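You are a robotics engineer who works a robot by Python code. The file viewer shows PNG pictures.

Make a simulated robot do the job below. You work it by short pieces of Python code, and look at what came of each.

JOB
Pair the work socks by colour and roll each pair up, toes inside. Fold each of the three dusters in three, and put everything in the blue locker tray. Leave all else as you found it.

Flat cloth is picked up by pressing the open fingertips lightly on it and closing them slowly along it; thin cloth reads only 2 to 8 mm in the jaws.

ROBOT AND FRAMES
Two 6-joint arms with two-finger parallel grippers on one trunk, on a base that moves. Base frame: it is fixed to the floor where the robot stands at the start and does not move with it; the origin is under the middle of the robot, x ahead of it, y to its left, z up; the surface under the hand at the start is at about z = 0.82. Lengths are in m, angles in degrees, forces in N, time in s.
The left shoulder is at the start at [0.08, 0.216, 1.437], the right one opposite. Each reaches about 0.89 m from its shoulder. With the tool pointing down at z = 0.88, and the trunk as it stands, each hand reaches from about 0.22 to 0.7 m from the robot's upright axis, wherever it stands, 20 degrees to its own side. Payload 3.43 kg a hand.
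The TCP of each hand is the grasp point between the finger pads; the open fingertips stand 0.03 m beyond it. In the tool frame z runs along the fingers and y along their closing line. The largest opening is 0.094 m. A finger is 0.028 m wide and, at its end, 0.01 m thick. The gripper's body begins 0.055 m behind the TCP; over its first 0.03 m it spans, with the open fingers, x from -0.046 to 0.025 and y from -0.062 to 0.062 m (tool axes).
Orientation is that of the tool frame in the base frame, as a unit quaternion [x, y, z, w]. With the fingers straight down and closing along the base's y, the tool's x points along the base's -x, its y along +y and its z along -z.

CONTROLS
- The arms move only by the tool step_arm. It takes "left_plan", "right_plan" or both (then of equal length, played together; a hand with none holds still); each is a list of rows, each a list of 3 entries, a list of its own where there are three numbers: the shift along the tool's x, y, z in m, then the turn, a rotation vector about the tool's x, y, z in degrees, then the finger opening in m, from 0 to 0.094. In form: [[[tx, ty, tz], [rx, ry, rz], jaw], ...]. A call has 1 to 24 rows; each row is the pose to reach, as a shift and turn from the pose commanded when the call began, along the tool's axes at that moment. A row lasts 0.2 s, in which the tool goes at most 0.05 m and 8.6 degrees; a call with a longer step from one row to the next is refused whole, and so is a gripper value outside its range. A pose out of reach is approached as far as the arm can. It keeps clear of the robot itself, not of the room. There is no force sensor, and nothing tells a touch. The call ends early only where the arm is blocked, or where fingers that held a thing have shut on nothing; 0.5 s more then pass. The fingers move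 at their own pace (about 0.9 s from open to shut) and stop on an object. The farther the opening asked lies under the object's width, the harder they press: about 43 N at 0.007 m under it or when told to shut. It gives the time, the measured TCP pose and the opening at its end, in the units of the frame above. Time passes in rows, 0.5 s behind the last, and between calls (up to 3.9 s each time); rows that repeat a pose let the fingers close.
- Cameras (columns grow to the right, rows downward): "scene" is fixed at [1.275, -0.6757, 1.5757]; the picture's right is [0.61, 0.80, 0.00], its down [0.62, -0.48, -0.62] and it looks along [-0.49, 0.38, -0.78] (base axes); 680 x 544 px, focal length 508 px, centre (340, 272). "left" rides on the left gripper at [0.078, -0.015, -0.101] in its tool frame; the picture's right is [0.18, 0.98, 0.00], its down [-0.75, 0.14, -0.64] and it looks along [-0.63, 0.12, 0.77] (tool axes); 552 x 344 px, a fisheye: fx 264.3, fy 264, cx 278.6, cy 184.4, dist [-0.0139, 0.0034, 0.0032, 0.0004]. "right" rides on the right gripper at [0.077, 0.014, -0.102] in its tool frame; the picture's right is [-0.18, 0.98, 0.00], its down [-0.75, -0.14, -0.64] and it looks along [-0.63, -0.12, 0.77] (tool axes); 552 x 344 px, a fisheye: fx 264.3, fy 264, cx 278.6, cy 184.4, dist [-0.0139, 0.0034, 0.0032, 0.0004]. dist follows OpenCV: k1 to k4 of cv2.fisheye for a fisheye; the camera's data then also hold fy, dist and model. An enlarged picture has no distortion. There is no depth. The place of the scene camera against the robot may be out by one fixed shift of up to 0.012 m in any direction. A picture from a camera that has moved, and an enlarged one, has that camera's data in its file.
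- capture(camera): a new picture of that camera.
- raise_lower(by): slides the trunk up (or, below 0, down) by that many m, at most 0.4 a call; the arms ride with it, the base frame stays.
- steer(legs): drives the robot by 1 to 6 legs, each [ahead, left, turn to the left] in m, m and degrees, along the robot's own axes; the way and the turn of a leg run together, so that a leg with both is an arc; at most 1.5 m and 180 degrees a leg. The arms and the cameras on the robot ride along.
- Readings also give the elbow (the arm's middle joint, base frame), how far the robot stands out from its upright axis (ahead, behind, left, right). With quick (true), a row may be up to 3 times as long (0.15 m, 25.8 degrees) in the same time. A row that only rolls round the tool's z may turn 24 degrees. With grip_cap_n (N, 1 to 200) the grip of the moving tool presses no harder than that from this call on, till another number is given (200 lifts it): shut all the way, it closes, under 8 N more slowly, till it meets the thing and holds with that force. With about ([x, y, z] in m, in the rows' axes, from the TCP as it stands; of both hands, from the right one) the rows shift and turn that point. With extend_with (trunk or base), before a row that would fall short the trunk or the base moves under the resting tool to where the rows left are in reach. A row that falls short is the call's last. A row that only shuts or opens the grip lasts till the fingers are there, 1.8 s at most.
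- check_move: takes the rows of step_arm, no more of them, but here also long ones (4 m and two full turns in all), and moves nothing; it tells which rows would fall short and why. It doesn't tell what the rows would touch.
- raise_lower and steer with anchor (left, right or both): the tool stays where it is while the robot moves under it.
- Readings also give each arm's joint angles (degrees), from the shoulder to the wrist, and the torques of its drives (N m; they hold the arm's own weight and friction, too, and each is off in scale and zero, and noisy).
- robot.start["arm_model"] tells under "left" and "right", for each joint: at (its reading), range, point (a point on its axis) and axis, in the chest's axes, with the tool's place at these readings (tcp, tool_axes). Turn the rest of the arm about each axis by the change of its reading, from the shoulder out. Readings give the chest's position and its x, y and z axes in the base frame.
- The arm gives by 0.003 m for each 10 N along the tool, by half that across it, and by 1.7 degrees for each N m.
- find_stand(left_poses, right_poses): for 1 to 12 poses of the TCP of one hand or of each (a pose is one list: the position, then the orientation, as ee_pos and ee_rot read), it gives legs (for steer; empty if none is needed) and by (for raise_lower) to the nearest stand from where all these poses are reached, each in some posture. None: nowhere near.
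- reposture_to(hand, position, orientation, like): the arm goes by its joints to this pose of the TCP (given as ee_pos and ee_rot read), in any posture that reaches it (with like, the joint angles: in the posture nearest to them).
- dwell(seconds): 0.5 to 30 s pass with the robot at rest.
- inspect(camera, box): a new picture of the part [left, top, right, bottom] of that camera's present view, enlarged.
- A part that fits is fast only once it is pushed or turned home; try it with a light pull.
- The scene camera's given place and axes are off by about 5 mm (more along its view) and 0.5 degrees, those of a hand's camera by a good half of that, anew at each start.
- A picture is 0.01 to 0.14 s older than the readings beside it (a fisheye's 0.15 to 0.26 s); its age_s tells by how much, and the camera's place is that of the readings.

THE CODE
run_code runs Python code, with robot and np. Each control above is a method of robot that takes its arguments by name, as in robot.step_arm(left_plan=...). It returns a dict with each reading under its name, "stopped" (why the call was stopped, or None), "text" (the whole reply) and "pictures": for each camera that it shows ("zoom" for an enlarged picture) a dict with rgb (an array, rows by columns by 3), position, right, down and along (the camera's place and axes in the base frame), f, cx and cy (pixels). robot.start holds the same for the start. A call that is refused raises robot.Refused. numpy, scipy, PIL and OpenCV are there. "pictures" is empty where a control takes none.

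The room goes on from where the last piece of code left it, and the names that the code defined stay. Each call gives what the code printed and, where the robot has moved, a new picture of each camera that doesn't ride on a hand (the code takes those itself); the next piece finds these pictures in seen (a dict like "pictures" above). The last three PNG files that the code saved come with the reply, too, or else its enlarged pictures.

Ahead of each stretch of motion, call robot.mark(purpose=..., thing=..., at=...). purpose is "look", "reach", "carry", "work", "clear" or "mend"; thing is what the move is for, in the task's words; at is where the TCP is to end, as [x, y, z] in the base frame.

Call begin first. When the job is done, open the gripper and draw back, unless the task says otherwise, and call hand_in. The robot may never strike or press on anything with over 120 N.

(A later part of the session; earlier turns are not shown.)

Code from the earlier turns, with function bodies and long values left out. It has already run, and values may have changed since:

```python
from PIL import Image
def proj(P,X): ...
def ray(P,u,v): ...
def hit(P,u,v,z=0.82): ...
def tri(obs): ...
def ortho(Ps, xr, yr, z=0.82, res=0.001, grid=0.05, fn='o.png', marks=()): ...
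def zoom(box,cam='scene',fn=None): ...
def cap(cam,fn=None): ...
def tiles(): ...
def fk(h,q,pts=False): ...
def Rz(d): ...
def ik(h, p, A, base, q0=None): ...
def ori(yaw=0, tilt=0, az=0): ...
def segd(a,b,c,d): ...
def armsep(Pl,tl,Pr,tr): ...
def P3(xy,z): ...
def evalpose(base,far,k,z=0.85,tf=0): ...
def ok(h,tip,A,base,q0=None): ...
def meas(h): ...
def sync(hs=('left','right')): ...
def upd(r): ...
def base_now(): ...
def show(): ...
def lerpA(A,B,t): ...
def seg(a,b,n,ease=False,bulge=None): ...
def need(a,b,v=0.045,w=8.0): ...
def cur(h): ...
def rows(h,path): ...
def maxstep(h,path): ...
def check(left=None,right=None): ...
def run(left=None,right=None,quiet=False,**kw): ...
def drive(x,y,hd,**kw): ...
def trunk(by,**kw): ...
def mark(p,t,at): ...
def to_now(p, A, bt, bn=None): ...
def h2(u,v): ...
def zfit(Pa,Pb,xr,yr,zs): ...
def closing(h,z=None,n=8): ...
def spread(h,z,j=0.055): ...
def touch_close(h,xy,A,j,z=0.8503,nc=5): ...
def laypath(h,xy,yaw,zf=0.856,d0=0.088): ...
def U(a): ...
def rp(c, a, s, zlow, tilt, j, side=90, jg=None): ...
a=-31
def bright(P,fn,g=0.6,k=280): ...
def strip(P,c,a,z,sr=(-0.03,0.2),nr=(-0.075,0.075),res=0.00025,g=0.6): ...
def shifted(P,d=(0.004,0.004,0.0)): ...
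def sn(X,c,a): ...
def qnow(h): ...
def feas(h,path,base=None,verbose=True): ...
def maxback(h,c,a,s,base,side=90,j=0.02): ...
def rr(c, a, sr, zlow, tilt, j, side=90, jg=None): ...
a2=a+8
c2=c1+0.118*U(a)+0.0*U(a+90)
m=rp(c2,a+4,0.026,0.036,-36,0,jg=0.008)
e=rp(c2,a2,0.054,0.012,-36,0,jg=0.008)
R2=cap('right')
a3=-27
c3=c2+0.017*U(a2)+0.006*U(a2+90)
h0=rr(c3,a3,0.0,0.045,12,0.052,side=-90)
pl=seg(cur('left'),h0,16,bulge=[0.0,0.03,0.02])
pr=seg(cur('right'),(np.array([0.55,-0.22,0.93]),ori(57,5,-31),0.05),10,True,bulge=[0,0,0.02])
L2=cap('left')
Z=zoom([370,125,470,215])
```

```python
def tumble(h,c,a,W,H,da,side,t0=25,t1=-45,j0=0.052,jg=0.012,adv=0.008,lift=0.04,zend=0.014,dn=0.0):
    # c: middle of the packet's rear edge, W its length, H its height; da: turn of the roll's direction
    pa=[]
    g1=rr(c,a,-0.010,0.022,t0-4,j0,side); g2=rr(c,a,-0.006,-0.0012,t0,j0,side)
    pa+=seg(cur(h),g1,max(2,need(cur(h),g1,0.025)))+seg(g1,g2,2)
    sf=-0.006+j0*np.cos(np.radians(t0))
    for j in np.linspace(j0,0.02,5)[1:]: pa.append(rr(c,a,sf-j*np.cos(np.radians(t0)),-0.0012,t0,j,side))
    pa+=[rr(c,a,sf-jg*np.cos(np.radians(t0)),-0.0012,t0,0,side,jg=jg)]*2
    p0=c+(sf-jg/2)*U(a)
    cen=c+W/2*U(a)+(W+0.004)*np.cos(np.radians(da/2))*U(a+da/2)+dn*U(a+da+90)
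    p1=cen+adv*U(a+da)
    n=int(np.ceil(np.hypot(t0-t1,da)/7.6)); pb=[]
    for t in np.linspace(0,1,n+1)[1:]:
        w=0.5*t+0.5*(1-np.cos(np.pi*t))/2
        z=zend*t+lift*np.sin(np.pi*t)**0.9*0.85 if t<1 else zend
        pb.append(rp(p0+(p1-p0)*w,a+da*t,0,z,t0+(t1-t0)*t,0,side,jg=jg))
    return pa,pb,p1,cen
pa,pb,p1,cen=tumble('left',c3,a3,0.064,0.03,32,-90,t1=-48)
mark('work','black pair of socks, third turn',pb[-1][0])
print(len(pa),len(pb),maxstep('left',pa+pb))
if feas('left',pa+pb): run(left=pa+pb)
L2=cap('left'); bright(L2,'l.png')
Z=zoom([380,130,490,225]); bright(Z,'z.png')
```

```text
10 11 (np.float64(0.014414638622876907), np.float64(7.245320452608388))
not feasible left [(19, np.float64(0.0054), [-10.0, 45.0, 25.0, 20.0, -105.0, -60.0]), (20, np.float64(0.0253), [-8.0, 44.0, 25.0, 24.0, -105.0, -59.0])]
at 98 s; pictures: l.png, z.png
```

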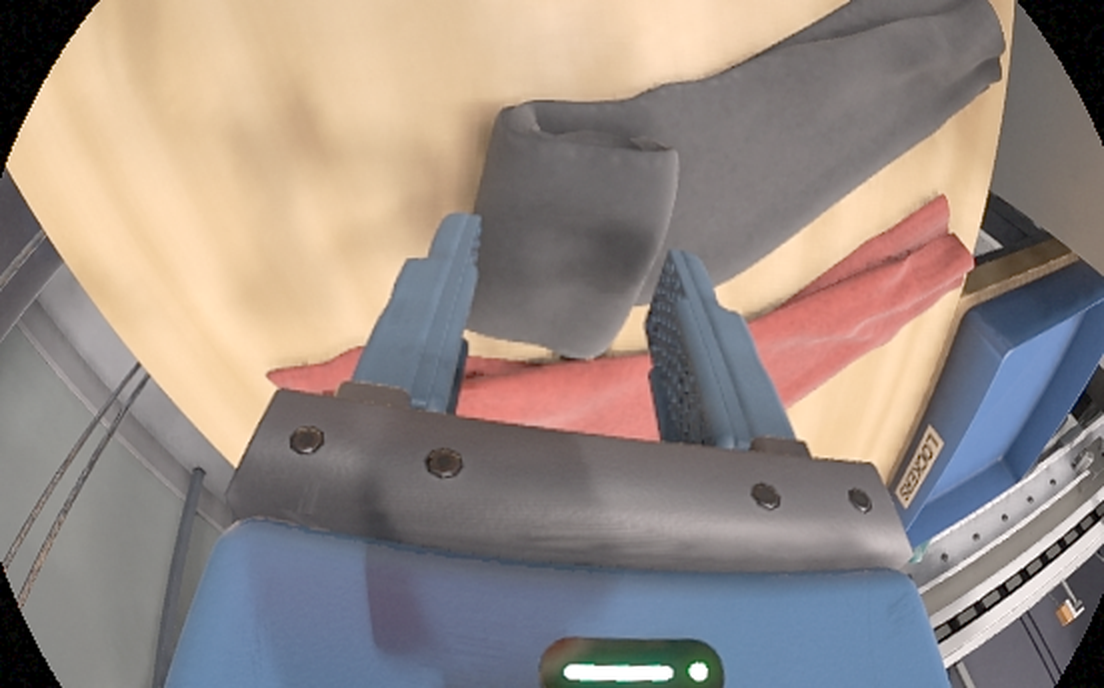

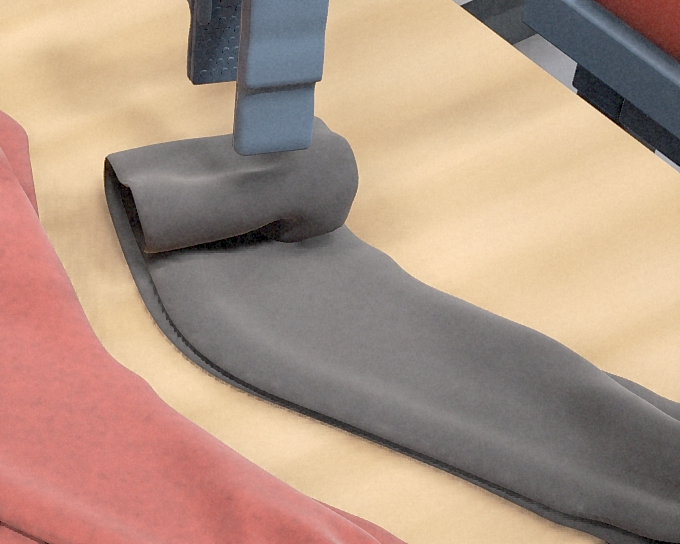

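```python
pa,pb,p1,cen=tumble('left',c3,a3,0.064,0.03,32,-90,t0=28,t1=-37)
if feas('left',pa+pb): run(left=pa+pb)
L2=cap('left'); bright(L2,'l.png')
Z=zoom([380,130,490,225]); bright(Z,'z.png')
```

```text
left [ 7.593e-01 -5.000e-04  8.670e-01] err [ 0.5  0.7 -1.1] ang 0.7 jaw 0.0084 q [-9.2, 41.5, 0.0, 31.3, 19.6, -103.7, -57.6] tq [0.72, 17.55, 0.14, 4.79, 0.07, -0.38, -0.03]
right [ 0.5501 -0.2205  0.9295] err [ 0.1 -0.5 -0.5] ang 0.2 jaw 0.0493 q [-3.6, -6.8, 0.0, 119.8, -1.4, -108.1, -73.4] tq [0.42, 5.2, 0.28, 8.69, -0.21, -0.01, 0.01]
t 103.0 base (0.242, 0.1014, -19.0, 1.4083) stopped None
at 104 s; pictures: scene, l.png, z.png
```

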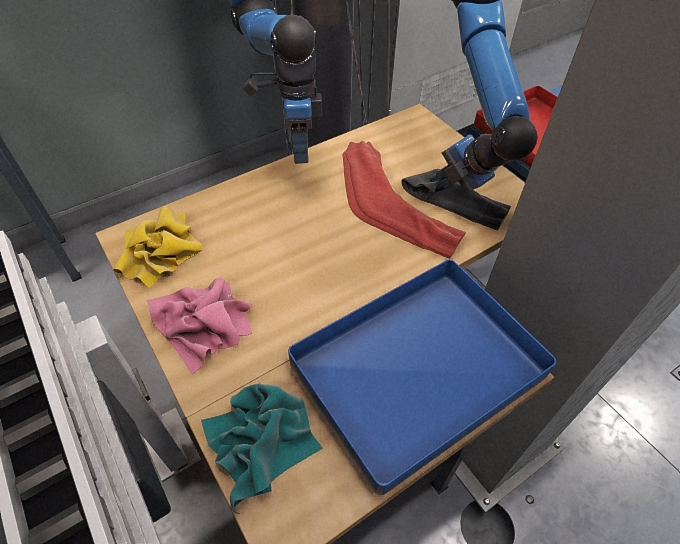

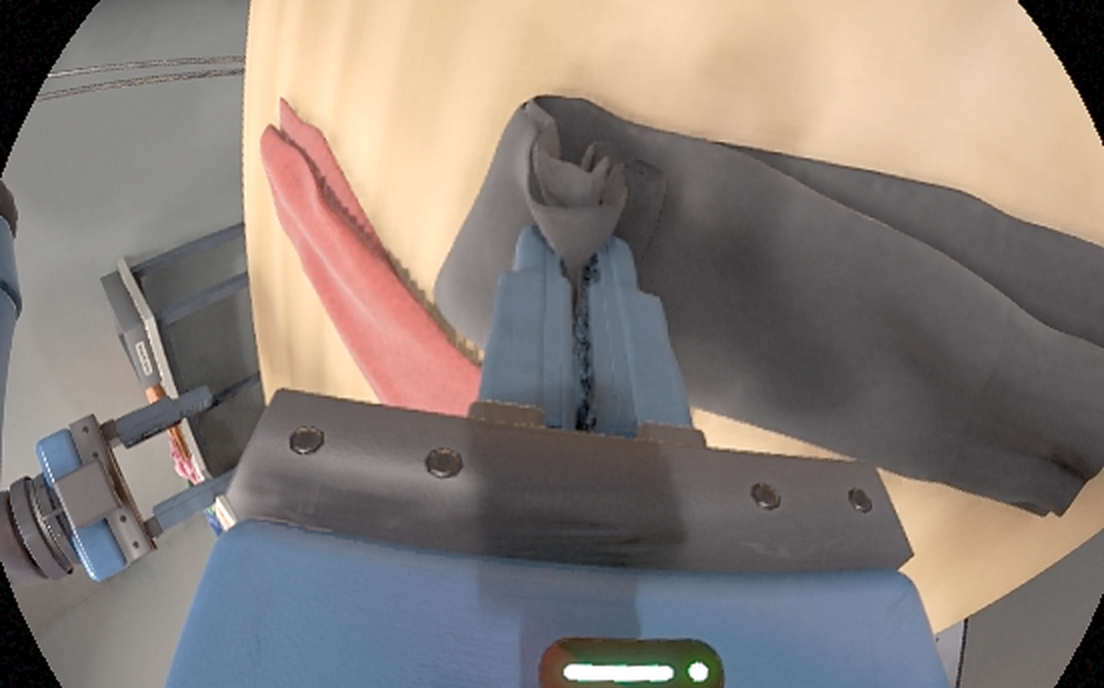

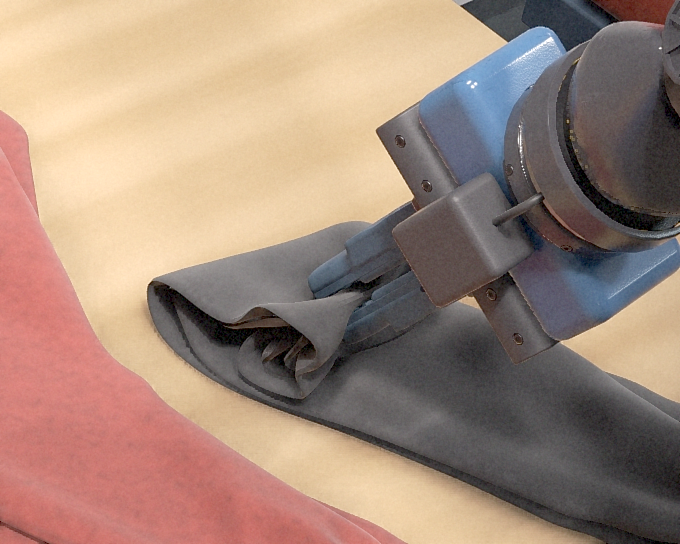

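```python
print(p1)
def bestlean(h,xy,a,z,side,jg=0.01,lim=-58):
    q=qnow(h); best=None
    for t in np.arange(-20,lim-1,-2):
        p,A,_=rp(xy,a,0,z,t,0,side,jg); q,e,P=ik(h,p,A,base_now(),q)
        if e<0.001: best=t
    return best
for back in (0.0,0.02,0.04,0.06,0.08):
    print(back,[bestlean('left',p1-back*U(15),15,z,-90) for z in (0.045,0.03,0.012)])
```

```text
[ 0.74084547 -0.00276806]
0.0 [np.int64(-46), np.int64(-44), np.int64(-40)]
0.02 [np.int64(-50), np.int64(-48), np.int64(-44)]
0.04 [np.int64(-54), np.int64(-50), np.int64(-48)]
0.06 [np.int64(-58), np.int64(-54), np.int64(-52)]
0.08 [np.int64(-58), np.int64(-58), np.int64(-54)]
at 104 s; pictures: none, as the robot has not moved
```

```python
a4=14; p2=p1-0.06*U(18)
e=rp(p2,a4,0,0.042,-56,0,-90,0.01)
mark('mend','black pair of socks, third turn',e[0])
pl=seg(cur('left'),e,6,bulge=[0.006,0.002,0.012])
if feas('left',pl): run(left=pl)
L2=cap('left'); bright(L2,'l.png')
Z=zoom([370,120,480,215]); bright(Z,'z.png')
```

```text
left [ 0.7073 -0.0141  0.8892] err [-0.6  1.2 -2.5] ang 0.4 jaw 0.0081 q [-8.0, 40.7, 0.0, 27.3, 35.9, -111.6, -49.2] tq [0.07, 18.23, 0.11, 4.23, 0.67, -0.76, -0.06]
right [ 0.5498 -0.2205  0.9297] err [-0.2 -0.5 -0.3] ang 0.2 jaw 0.0493 q [-3.6, -6.8, 0.0, 119.8, -1.4, -108.2, -73.4] tq [0.26, 5.14, 0.07, 9.23, -0.17, 0.13, 0.02]
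t 106.0 base (0.2419, 0.1014, -19.1, 1.4083) stopped None
at 107 s; pictures: scene, l.png, z.png
```

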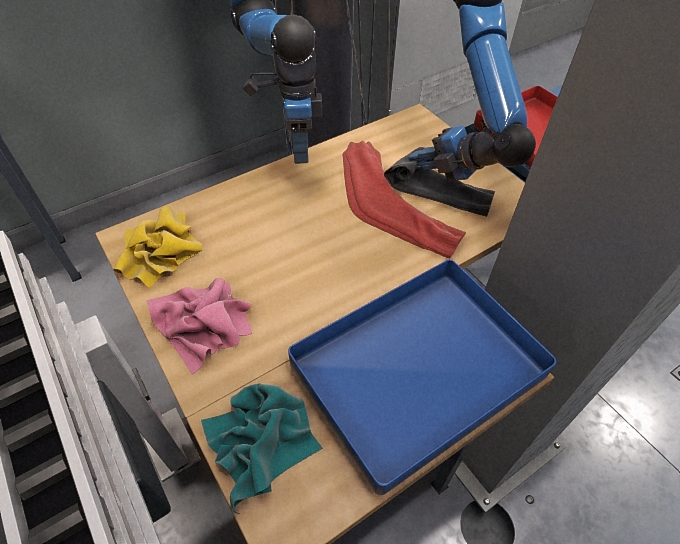

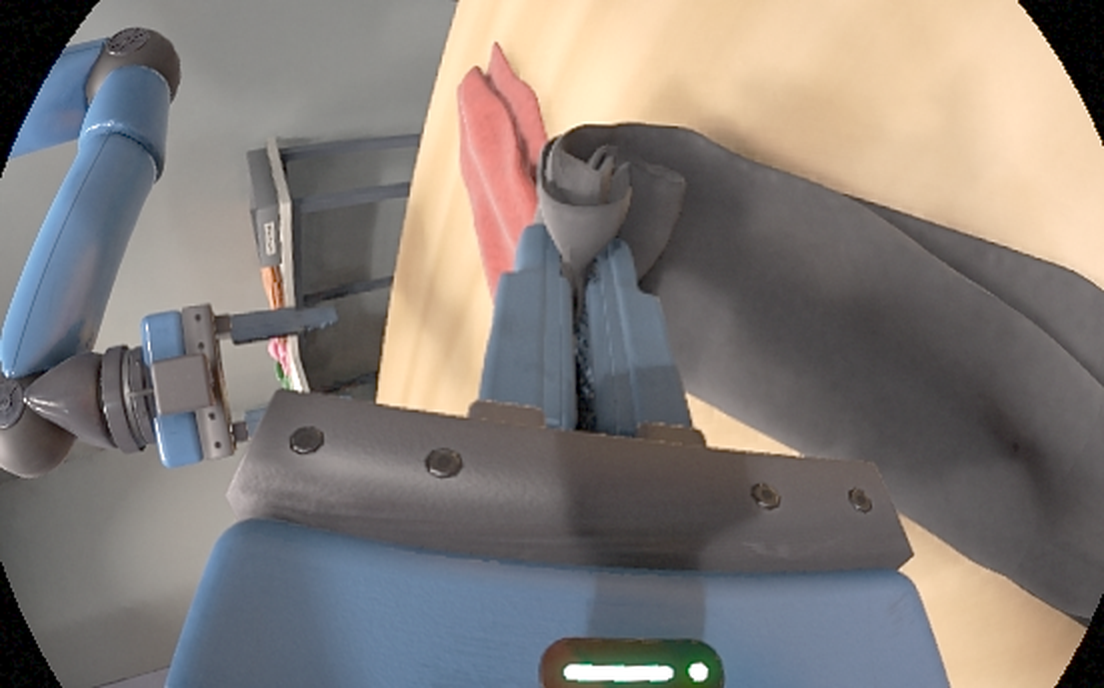

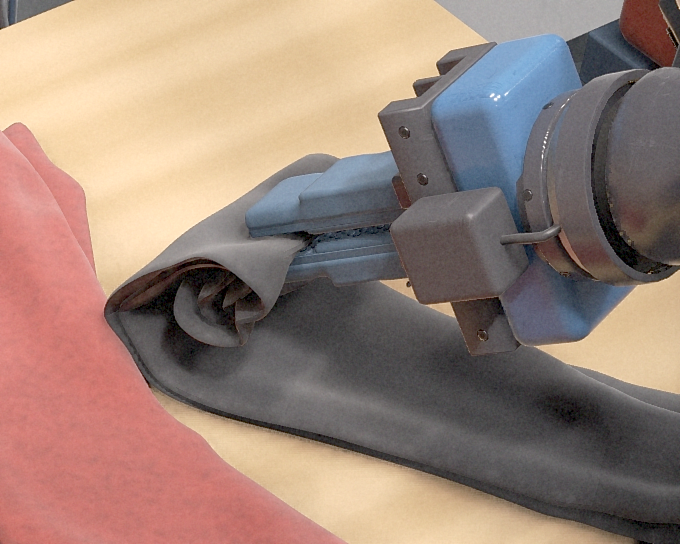

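```python
a5=22
pl=[rp(p2,16,0.001,0.034,-55,0,-90,0.01),rp(p2,18,0.008,0.028,-53,0,-90,0.01),rp(p2,20,0.018,0.024,-51,0,-90,0.01),rp(p2,a5,0.028,0.017,-49,0,-90,0.01),rp(p2,a5,0.034,0.011,-46,0,-90,0.01)]
mark('work','black pair of socks, third turn',pl[-1][0])
if feas('left',pl): run(left=pl)
L2=cap('left'); bright(L2,'l.png')
Z=zoom([370,120,480,215]); bright(Z,'z.png')
```

```text
left [7.351e-01 2.000e-04 8.620e-01] err [-0.2  0.7 -1.1] ang 0.5 jaw 0.0081 q [-5.3, 35.6, 0.0, 36.9, 32.8, -105.3, -44.5] tq [0.28, 16.07, -0.17, 4.57, 0.22, -0.28, -0.11]
right [ 0.5496 -0.2205  0.9297] err [-0.4 -0.5 -0.3] ang 0.2 jaw 0.0493 q [-3.6, -6.8, 0.0, 119.8, -1.4, -108.2, -73.4] tq [0.11, 4.91, 0.1, 8.94, -0.19, 0.16, 0.04]
t 108.4 base (0.2419, 0.1014, -19.1, 1.4083) stopped None
at 109 s; pictures: scene, l.png, z.png
```

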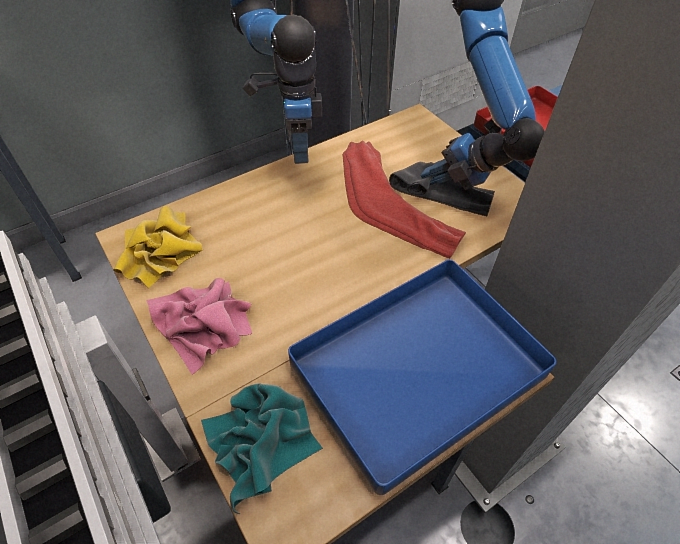

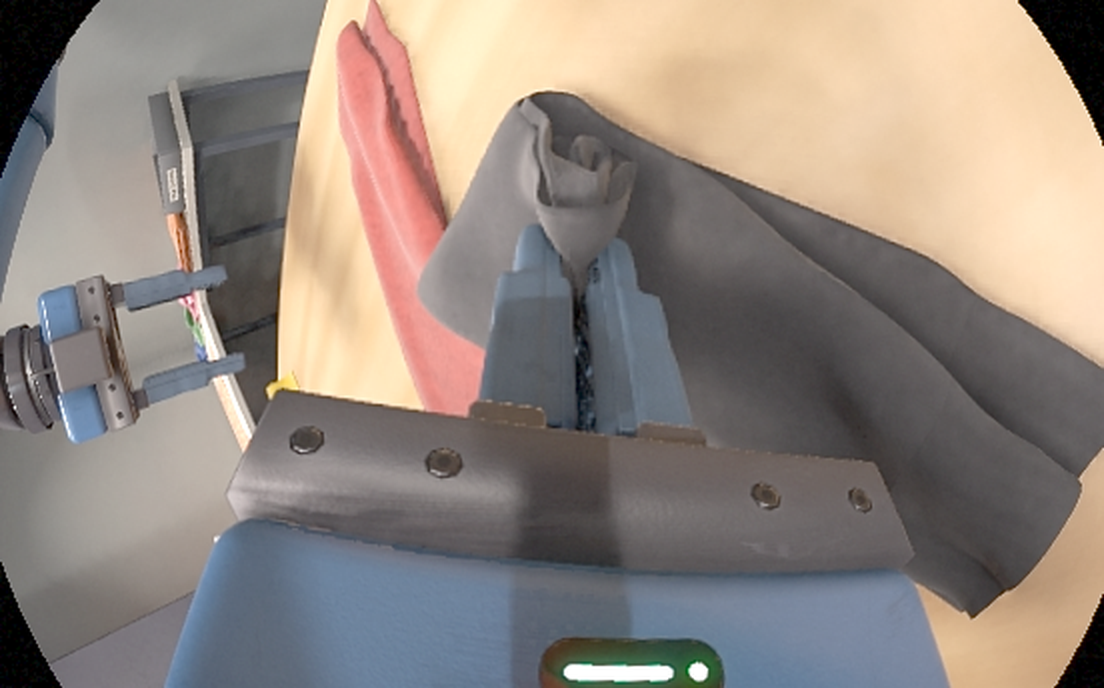

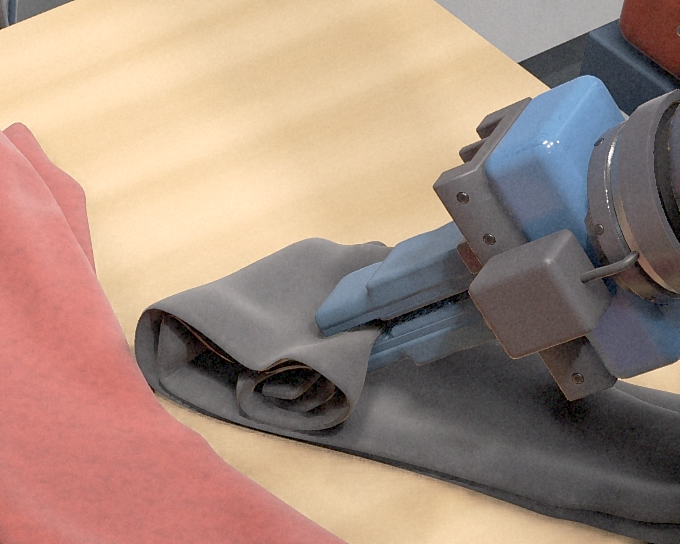

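```python
pl=[rp(p2,a5,0.037,0.008,-44,0.022,-90),rp(p2,a5,0.048,0.008,-38,0.03,-90),rp(p2,a5,0.062,0.016,-31,0.034,-90)]
pl+=seg(pl[-1],rp(p2,a5,0.025,0.052,12,0.06,-90),6,bulge=[0.012,0.005,0.012])
mark('work','black pair of socks, fourth turn',pl[-1][0])
if feas('left',pl): run(left=pl)
L2=cap('left'); bright(L2,'l.png')
Z=zoom([380,125,500,225]); bright(Z,'z.png')
Image.fromarray(np.vstack([strip(L2,p2,a5,0.835,sr=(-0.06,0.21),res=0.0003),strip(shifted(Z),p2,a5,0.835,sr=(-0.06,0.21),res=0.0003)])).save('s.png')
```

```text
left [ 0.7006 -0.0136  0.9089] err [-0.6  0.7 -1.3] ang 0.6 jaw 0.0601 q [-29.1, 9.1, 0.0, 97.0, -11.9, -101.4, -22.7] tq [-0.11, 10.5, 0.31, 5.69, -0.3, 0.07, -0.15]
right [ 0.5495 -0.2205  0.9298] err [-0.5 -0.5 -0.2] ang 0.2 jaw 0.0493 q [-3.6, -6.8, 0.0, 119.8, -1.4, -108.2, -73.4] tq [0.26, 4.8, 0.06, 9.1, -0.17, 0.17, 0.02]
t 111.2 base (0.2419, 0.1014, -19.1, 1.4083) stopped None
at 111 s; pictures: scene, l.png, z.png, s.png
```

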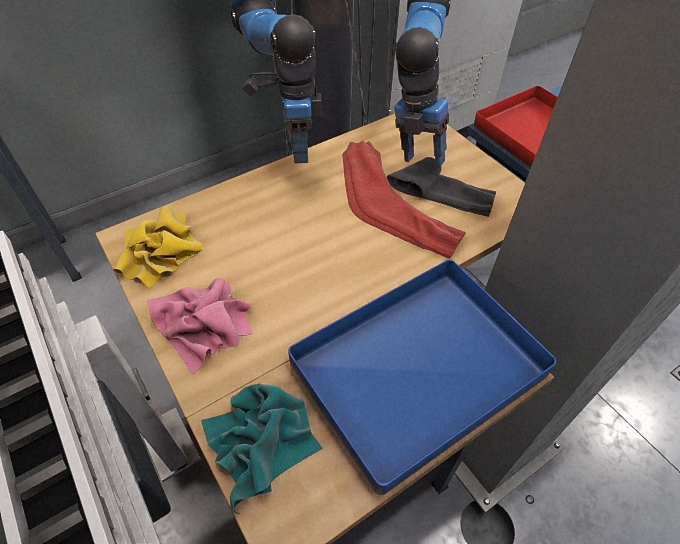

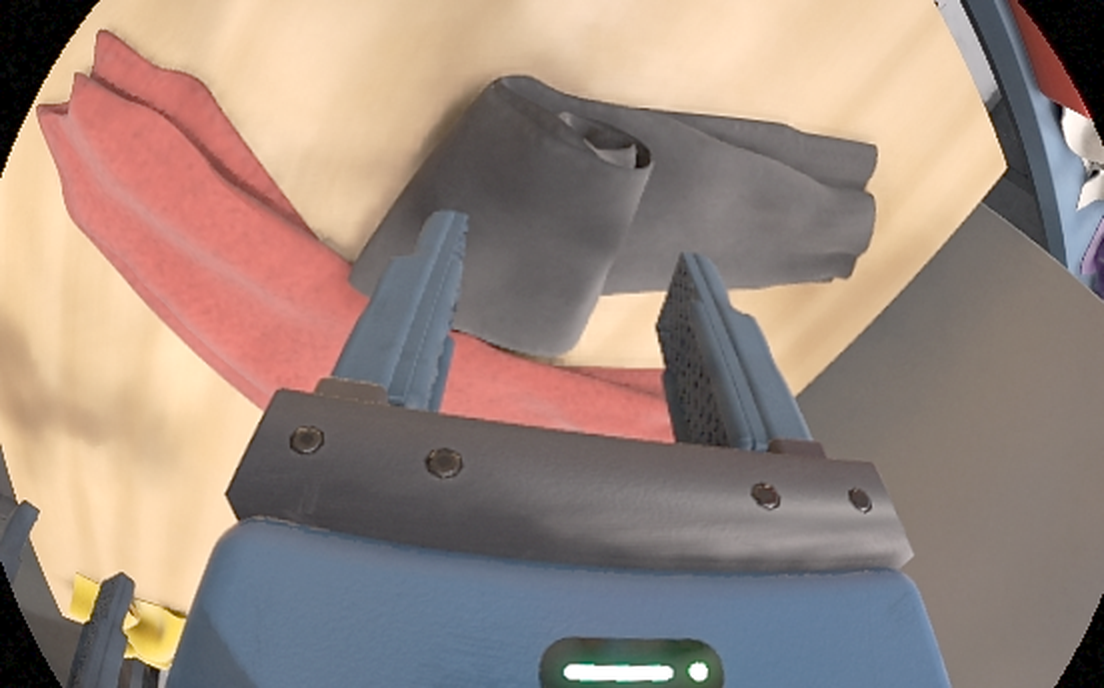

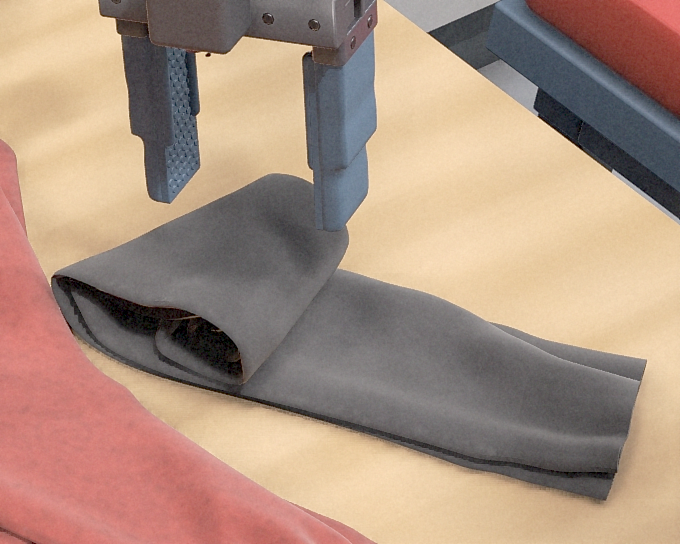

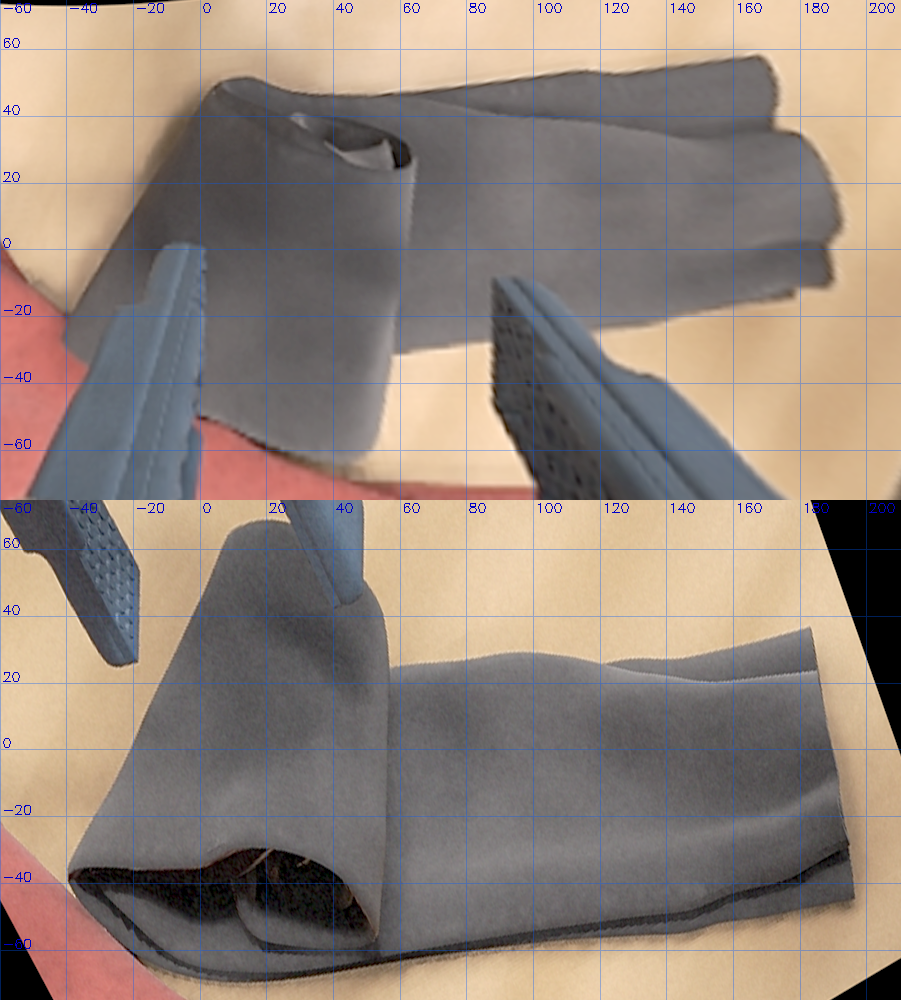

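```python
def scoop(h,c,a,sr,sf,side,t0=42,jg=0.014):
    # rear finger from sr along the table; the front finger's tip ends at sf
    ct=np.cos(np.radians(t0)); j0=min(0.09,(sf-sr)/ct)
    g1=rr(c,a,sr-0.006,0.02,t0-4,j0,side); g2=rr(c,a,sr,-0.0012,t0,j0,side)
    pa=seg(cur(h),g1,max(2,need(cur(h),g1,0.025,7.8)))+seg(g1,g2,2)
    f0=sr+j0*ct
    for t in np.linspace(0,1,7)[1:]:
        j=j0+(0.024-j0)*t; f=f0+(sf-f0)*t
        pa.append(rr(c,a,f-j*ct,-0.0012,t0,j,side))
    pa+=[rr(c,a,sf-jg*ct,-0.0012,t0,0,side,jg=jg)]*2
    return pa,c+(sf-jg*ct/2)*U(a)
def turnover(p0,a0,t0,p1,a1,side,t1=-55,z1=0.04,jg=0.014):
    n=int(np.ceil(np.hypot(t0-t1,a1-a0)/8.2)); pb=[]
    for t in np.linspace(0,1,n+1)[1:]:
        pb.append(rp(p0+(p1-p0)*t**1.5,a0+(a1-a0)*t,0,z1*(1-(1-t)**2.5),t0+(t1-t0)*t,0,side,jg))
    return pb
def vault(p,a,side,t1=-55,t2=-46,L=0.034,z=(0.033,0.027,0.023,0.017,0.012),jg=0.014):
    return [rp(p,a,s*L,zz,t1+(t2-t1)*(i+1)/5,0,side,jg) for i,(s,zz) in enumerate(zip((0.03,0.24,0.53,0.82,1),z))]
c4=p2-0.004*U(a5+90)
pa,p0=scoop('left',c4,20,-0.028,0.049,-90)
p3=p2+0.004*U(25)+0.012*U(115)
pb=turnover(p0,20,42,p3,25,-90)
mark('work','black pair of socks, fourth turn',pb[-1][0])
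print(len(pa),len(pb),maxstep('left',pa+pb))
if feas('left',pa+pb):
    run(left=pa) and run(left=pb)
L2=cap('left'); bright(L2,'l.png')
Z=zoom([370,120,490,220]); bright(Z,'z.png')
```

```text
14 12 (np.float64(0.010014536852807785), np.float64(8.094047246784926))
left [ 0.7076 -0.0161  0.8523] err [ 0.   0.8 -0.7] ang 0.6 jaw 0.0087 q [-41.5, 5.6, 0.0, 82.4, -42.2, -82.0, -5.6] tq [0.4, 7.33, 0.04, 5.05, -0.65, 0.08, -0.22]
right [ 0.5494 -0.2204  0.9299] err [-0.6 -0.4 -0.1] ang 0.2 jaw 0.0493 q [-3.6, -6.8, 0.0, 119.8, -1.4, -108.2, -73.4] tq [0.07, 5.21, 0.1, 9.08, -0.21, 0.09, 0.03]
t 115.0 base (0.2421, 0.1014, -19.1, 1.4082) stopped None
left [0.7045 0.0022 0.8904] err [-0.1  0.6 -1.2] ang 0.5 jaw 0.0053 q [-4.3, 28.9, 0.0, 49.6, 42.1, -114.6, -36.6] tq [0.07, 14.36, -0.12, 5.09, 0.63, -0.58, -0.18]
right [ 0.5498 -0.2205  0.9296] err [-0.2 -0.5 -0.4] ang 0.2 jaw 0.0493 q [-3.6, -6.8, 0.0, 119.8, -1.4, -108.2, -73.4] tq [0.03, 4.99, -0.16, 8.83, -0.22, 0.07, 0.04]
t 117.9 base (0.2419, 0.1014, -19.1, 1.4083) stopped None
at 118 s; pictures: scene, l.png, z.png
```

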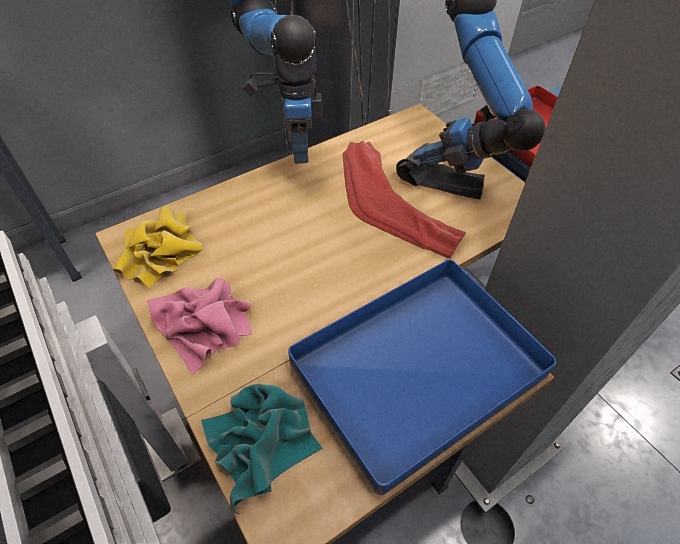

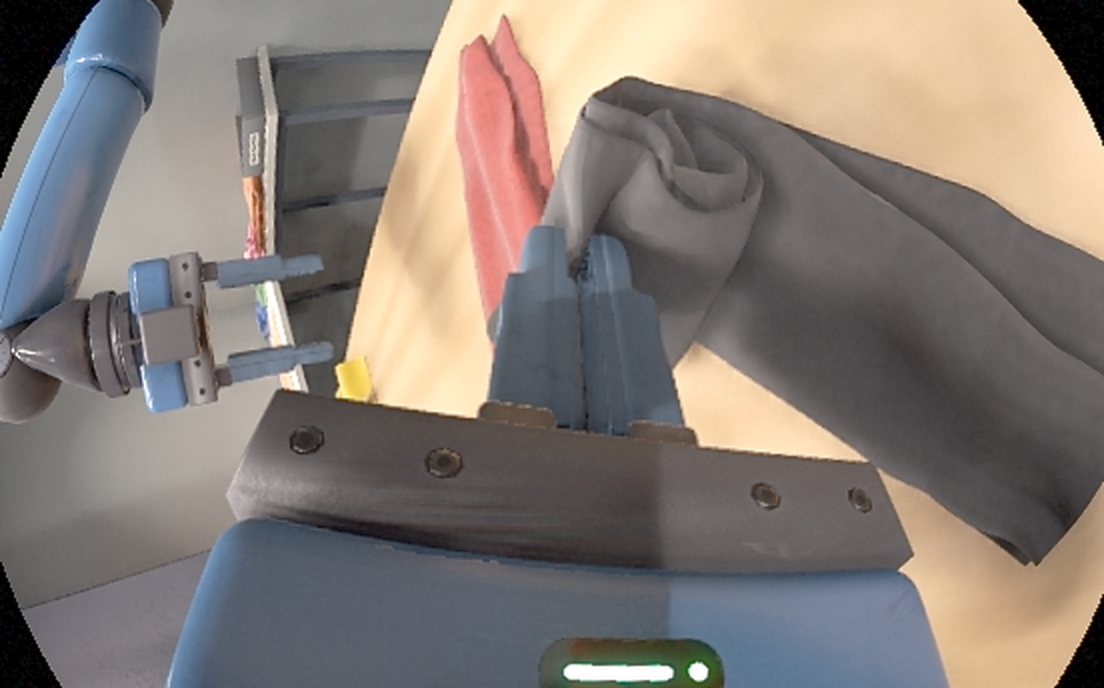

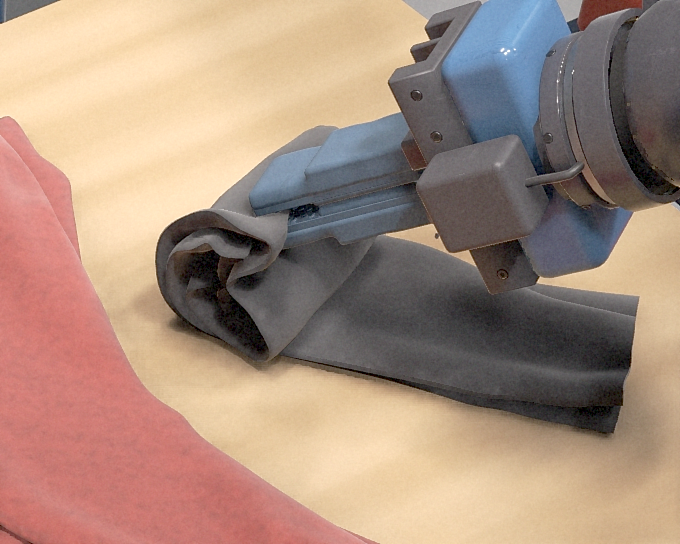

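```python
a6=27
pl=[rp(p3,a6,s,z,t,0,-90,0.008) for s,z,t in ((0.010,0.042,-53),(0.024,0.041,-51),(0.038,0.036,-48),(0.050,0.027,-45),(0.058,0.018,-43),(0.060,0.011,-41))]
mark('work','black pair of socks, fourth turn',pl[-1][0])
if feas('left',pl): run(left=pl)
L2=cap('left'); bright(L2,'l.png')
Z=zoom([380,125,500,225]); bright(Z,'z.png')
```

```text
left [0.7533 0.0282 0.863 ] err [-0.   0.8 -0.3] ang 0.4 jaw 0.0053 q [-1.9, 30.5, 0.0, 48.5, 30.5, -106.7, -40.5] tq [0.82, 15.52, -0.2, 4.14, -0.1, -0.15, -0.14]
right [ 0.5495 -0.2205  0.9297] err [-0.5 -0.5 -0.3] ang 0.2 jaw 0.0493 q [-3.6, -6.8, 0.0, 119.8, -1.4, -108.2, -73.4] tq [0.04, 5.1, -0.09, 8.9, -0.21, 0.11, -0.01]
t 119.9 base (0.2419, 0.1013, -19.1, 1.4083) stopped None
at 120 s; pictures: scene, l.png, z.png
```

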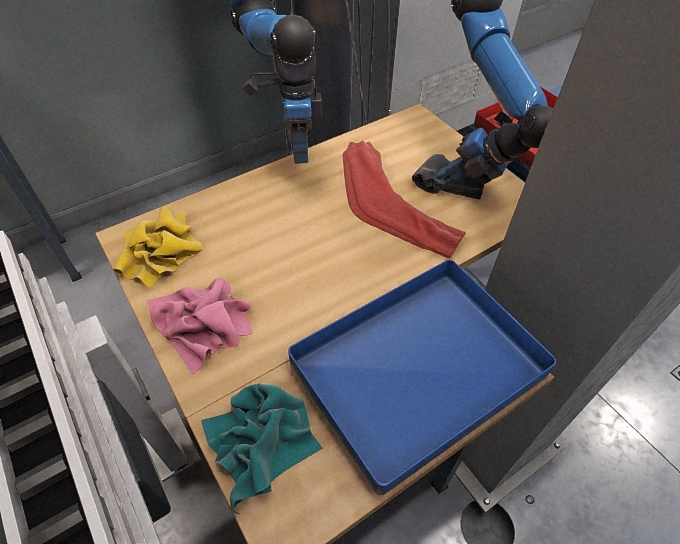

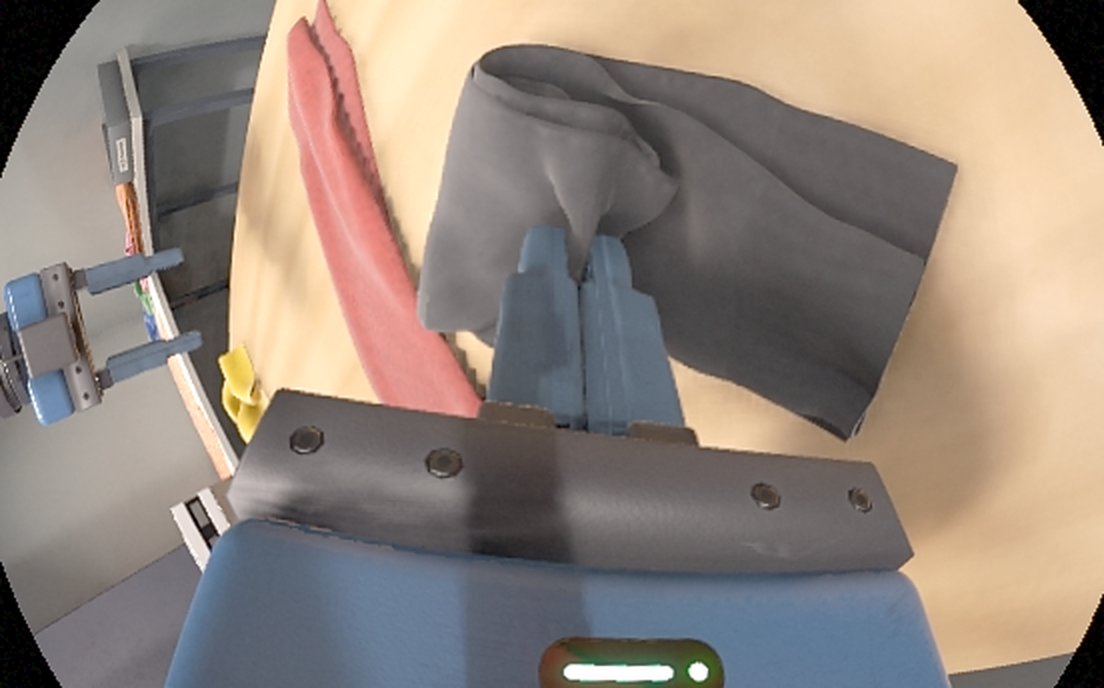

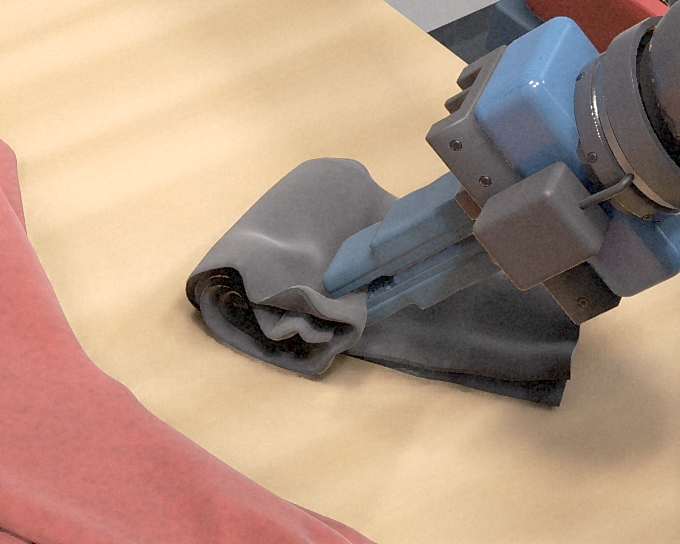

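```python
pl=[rp(p3,a6,0.063,0.008,-39,0.022,-90),rp(p3,a6,0.074,0.009,-33,0.03,-90),rp(p3,a6,0.086,0.02,-26,0.036,-90)]
pl+=seg(pl[-1],rp(p3,a6,0.04,0.058,14,0.075,-90),6,bulge=[0.012,0.005,0.014])
mark('work','black pair of socks, fifth turn',pl[-1][0])
if feas('left',pl): run(left=pl)
L2=cap('left'); bright(L2,'l.png')
Z=zoom([390,125,500,215]); bright(Z,'z.png')
Image.fromarray(np.vstack([strip(L2,p3,a6,0.835,sr=(-0.06,0.21),res=0.0003),strip(shifted(Z),p3,a6,0.835,sr=(-0.06,0.21),res=0.0003)])).save('s.png')
```

```text
left [0.7099 0.0067 0.9178] err [-1.6  0.6 -1.3] ang 0.6 jaw 0.0753 q [-27.4, 8.4, 0.0, 99.3, -14.3, -103.1, -20.2] tq [0.85, 11.34, 0.2, 5.38, -0.33, 0.22, -0.21]
right [ 0.5493 -0.2206  0.9298] err [-0.7 -0.6 -0.2] ang 0.2 jaw 0.0493 q [-3.6, -6.8, 0.0, 119.8, -1.4, -108.2, -73.4] tq [0.1, 4.86, 0.29, 9.21, -0.16, 0.18, 0.01]
t 122.1 base (0.2419, 0.1014, -19.1, 1.4083) stopped None
at 122 s; pictures: scene, l.png, z.png, s.png
```

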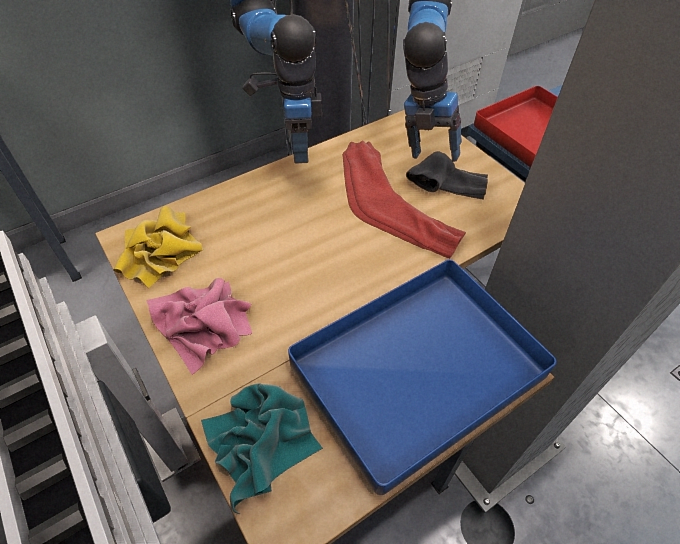

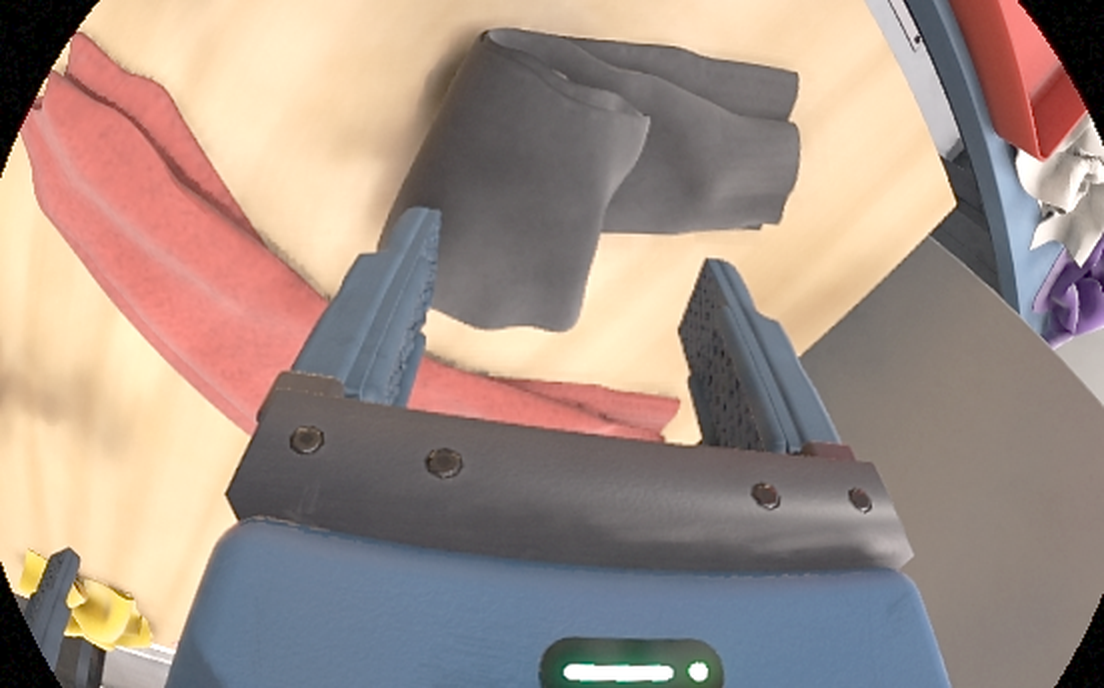

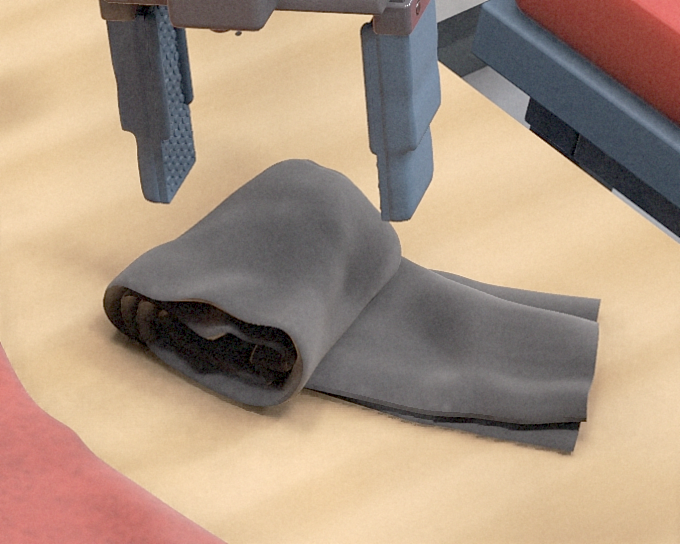

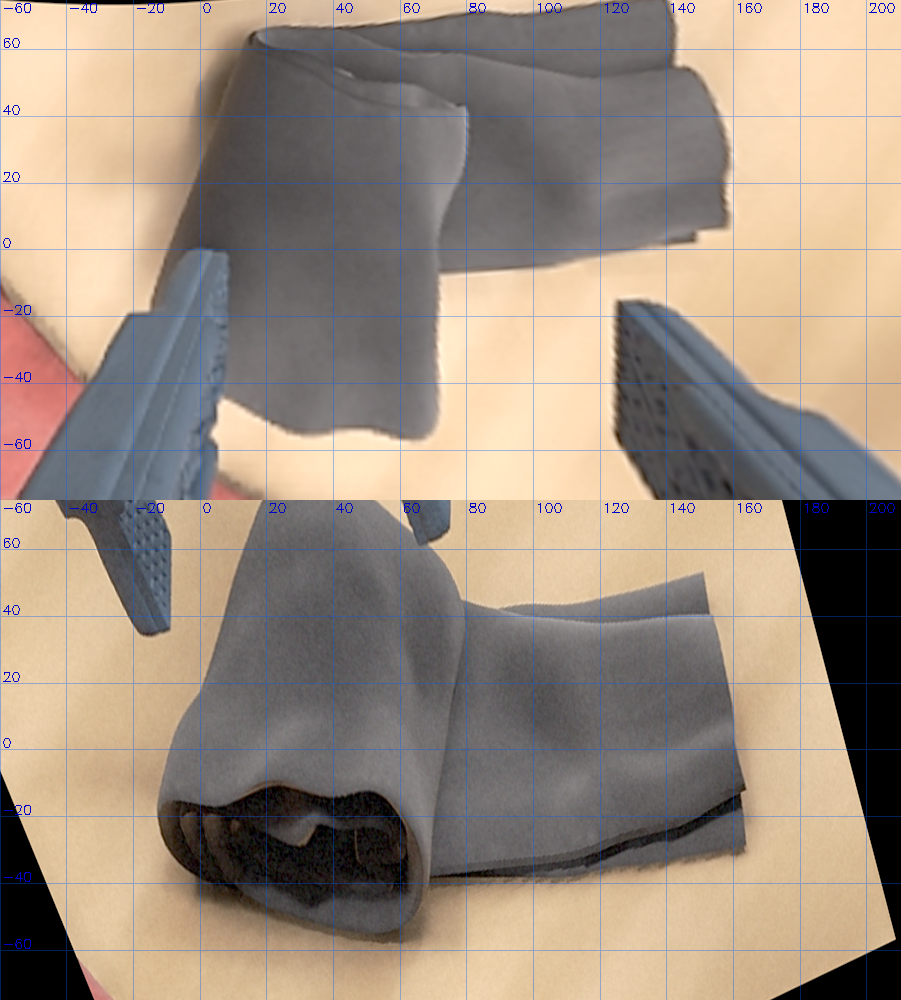

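```python
c5=p3+0.010*U(a6+90)
pa,p0=scoop('left',c5,24,-0.012,0.055,-90,t0=28)
p4=p3+0.012*U(27)+0.022*U(117)
pb=turnover(p0,24,28,p4,30,-90,z1=0.043)
mark('work','black pair of socks, fifth turn',pb[-1][0])
print(len(pa),len(pb),maxstep('left',pa+pb))
if feas('left',pa+pb):
    run(left=pa+pb)
L2=cap('left'); bright(L2,'l.png')
Z=zoom([380,120,500,220]); bright(Z,'z.png')
```

```text
12 11 (np.float64(0.021795789073200712), np.float64(7.565115652826451))
not feasible left [(21, np.float64(0.0032), [-2.0, 22.0, 65.0, 39.0, -115.0, -31.0]), (22, np.float64(0.0059), [-1.0, 24.0, 57.0, 44.0, -115.0, -33.0])]
at 122 s; pictures: l.png, z.png
```

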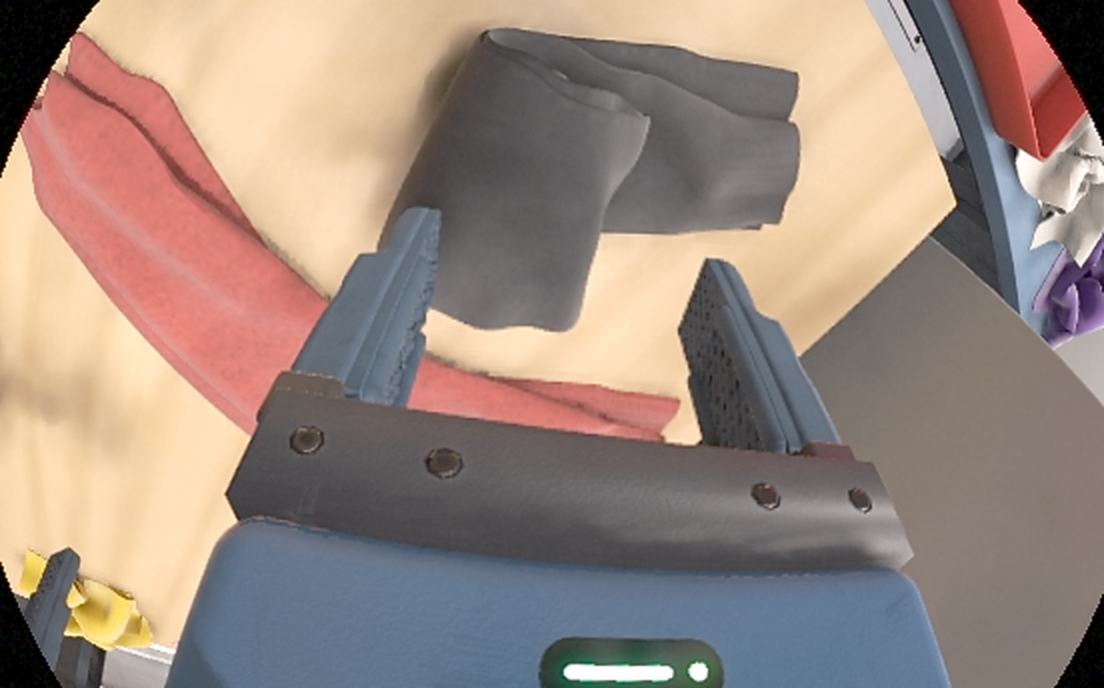

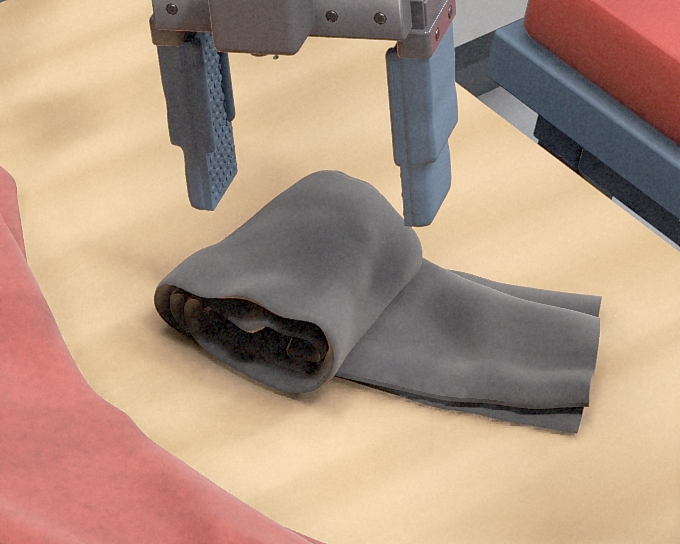

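```python
for ds,dn in ((0.018,0.008),(0.024,0.006),(0.028,0.002),(0.03,-0.004)):
    p4=p3+ds*U(27)+dn*U(117)
    pb=turnover(p0,24,28,p4,30,-90,z1=0.042)
    if feas('left',pa+pb,verbose=False):
        print(ds,dn); run(left=pa+pb); break
L2=cap('left'); bright(L2,'l.png')
Z=zoom([380,120,500,220]); bright(Z,'z.png')
```

```text
0.018 0.008
left [0.7166 0.0195 0.8919] err [ 0.6  0.7 -1.7] ang 0.6 jaw 0.0127 q [-0.9, 27.3, 0.0, 52.6, 43.2, -114.5, -34.1] tq [-0.37, 14.56, 0.39, 4.87, 0.74, -0.57, -0.13]
right [ 0.5498 -0.2204  0.9297] err [-0.2 -0.4 -0.3] ang 0.2 jaw 0.0493 q [-3.6, -6.8, 0.0, 119.8, -1.4, -108.2, -73.4] tq [0.14, 5.15, 0.19, 8.94, -0.24, 0.07, 0.05]
t 127.3 base (0.242, 0.1014, -19.1, 1.4083) stopped None
at 128 s; pictures: scene, l.png, z.png
```

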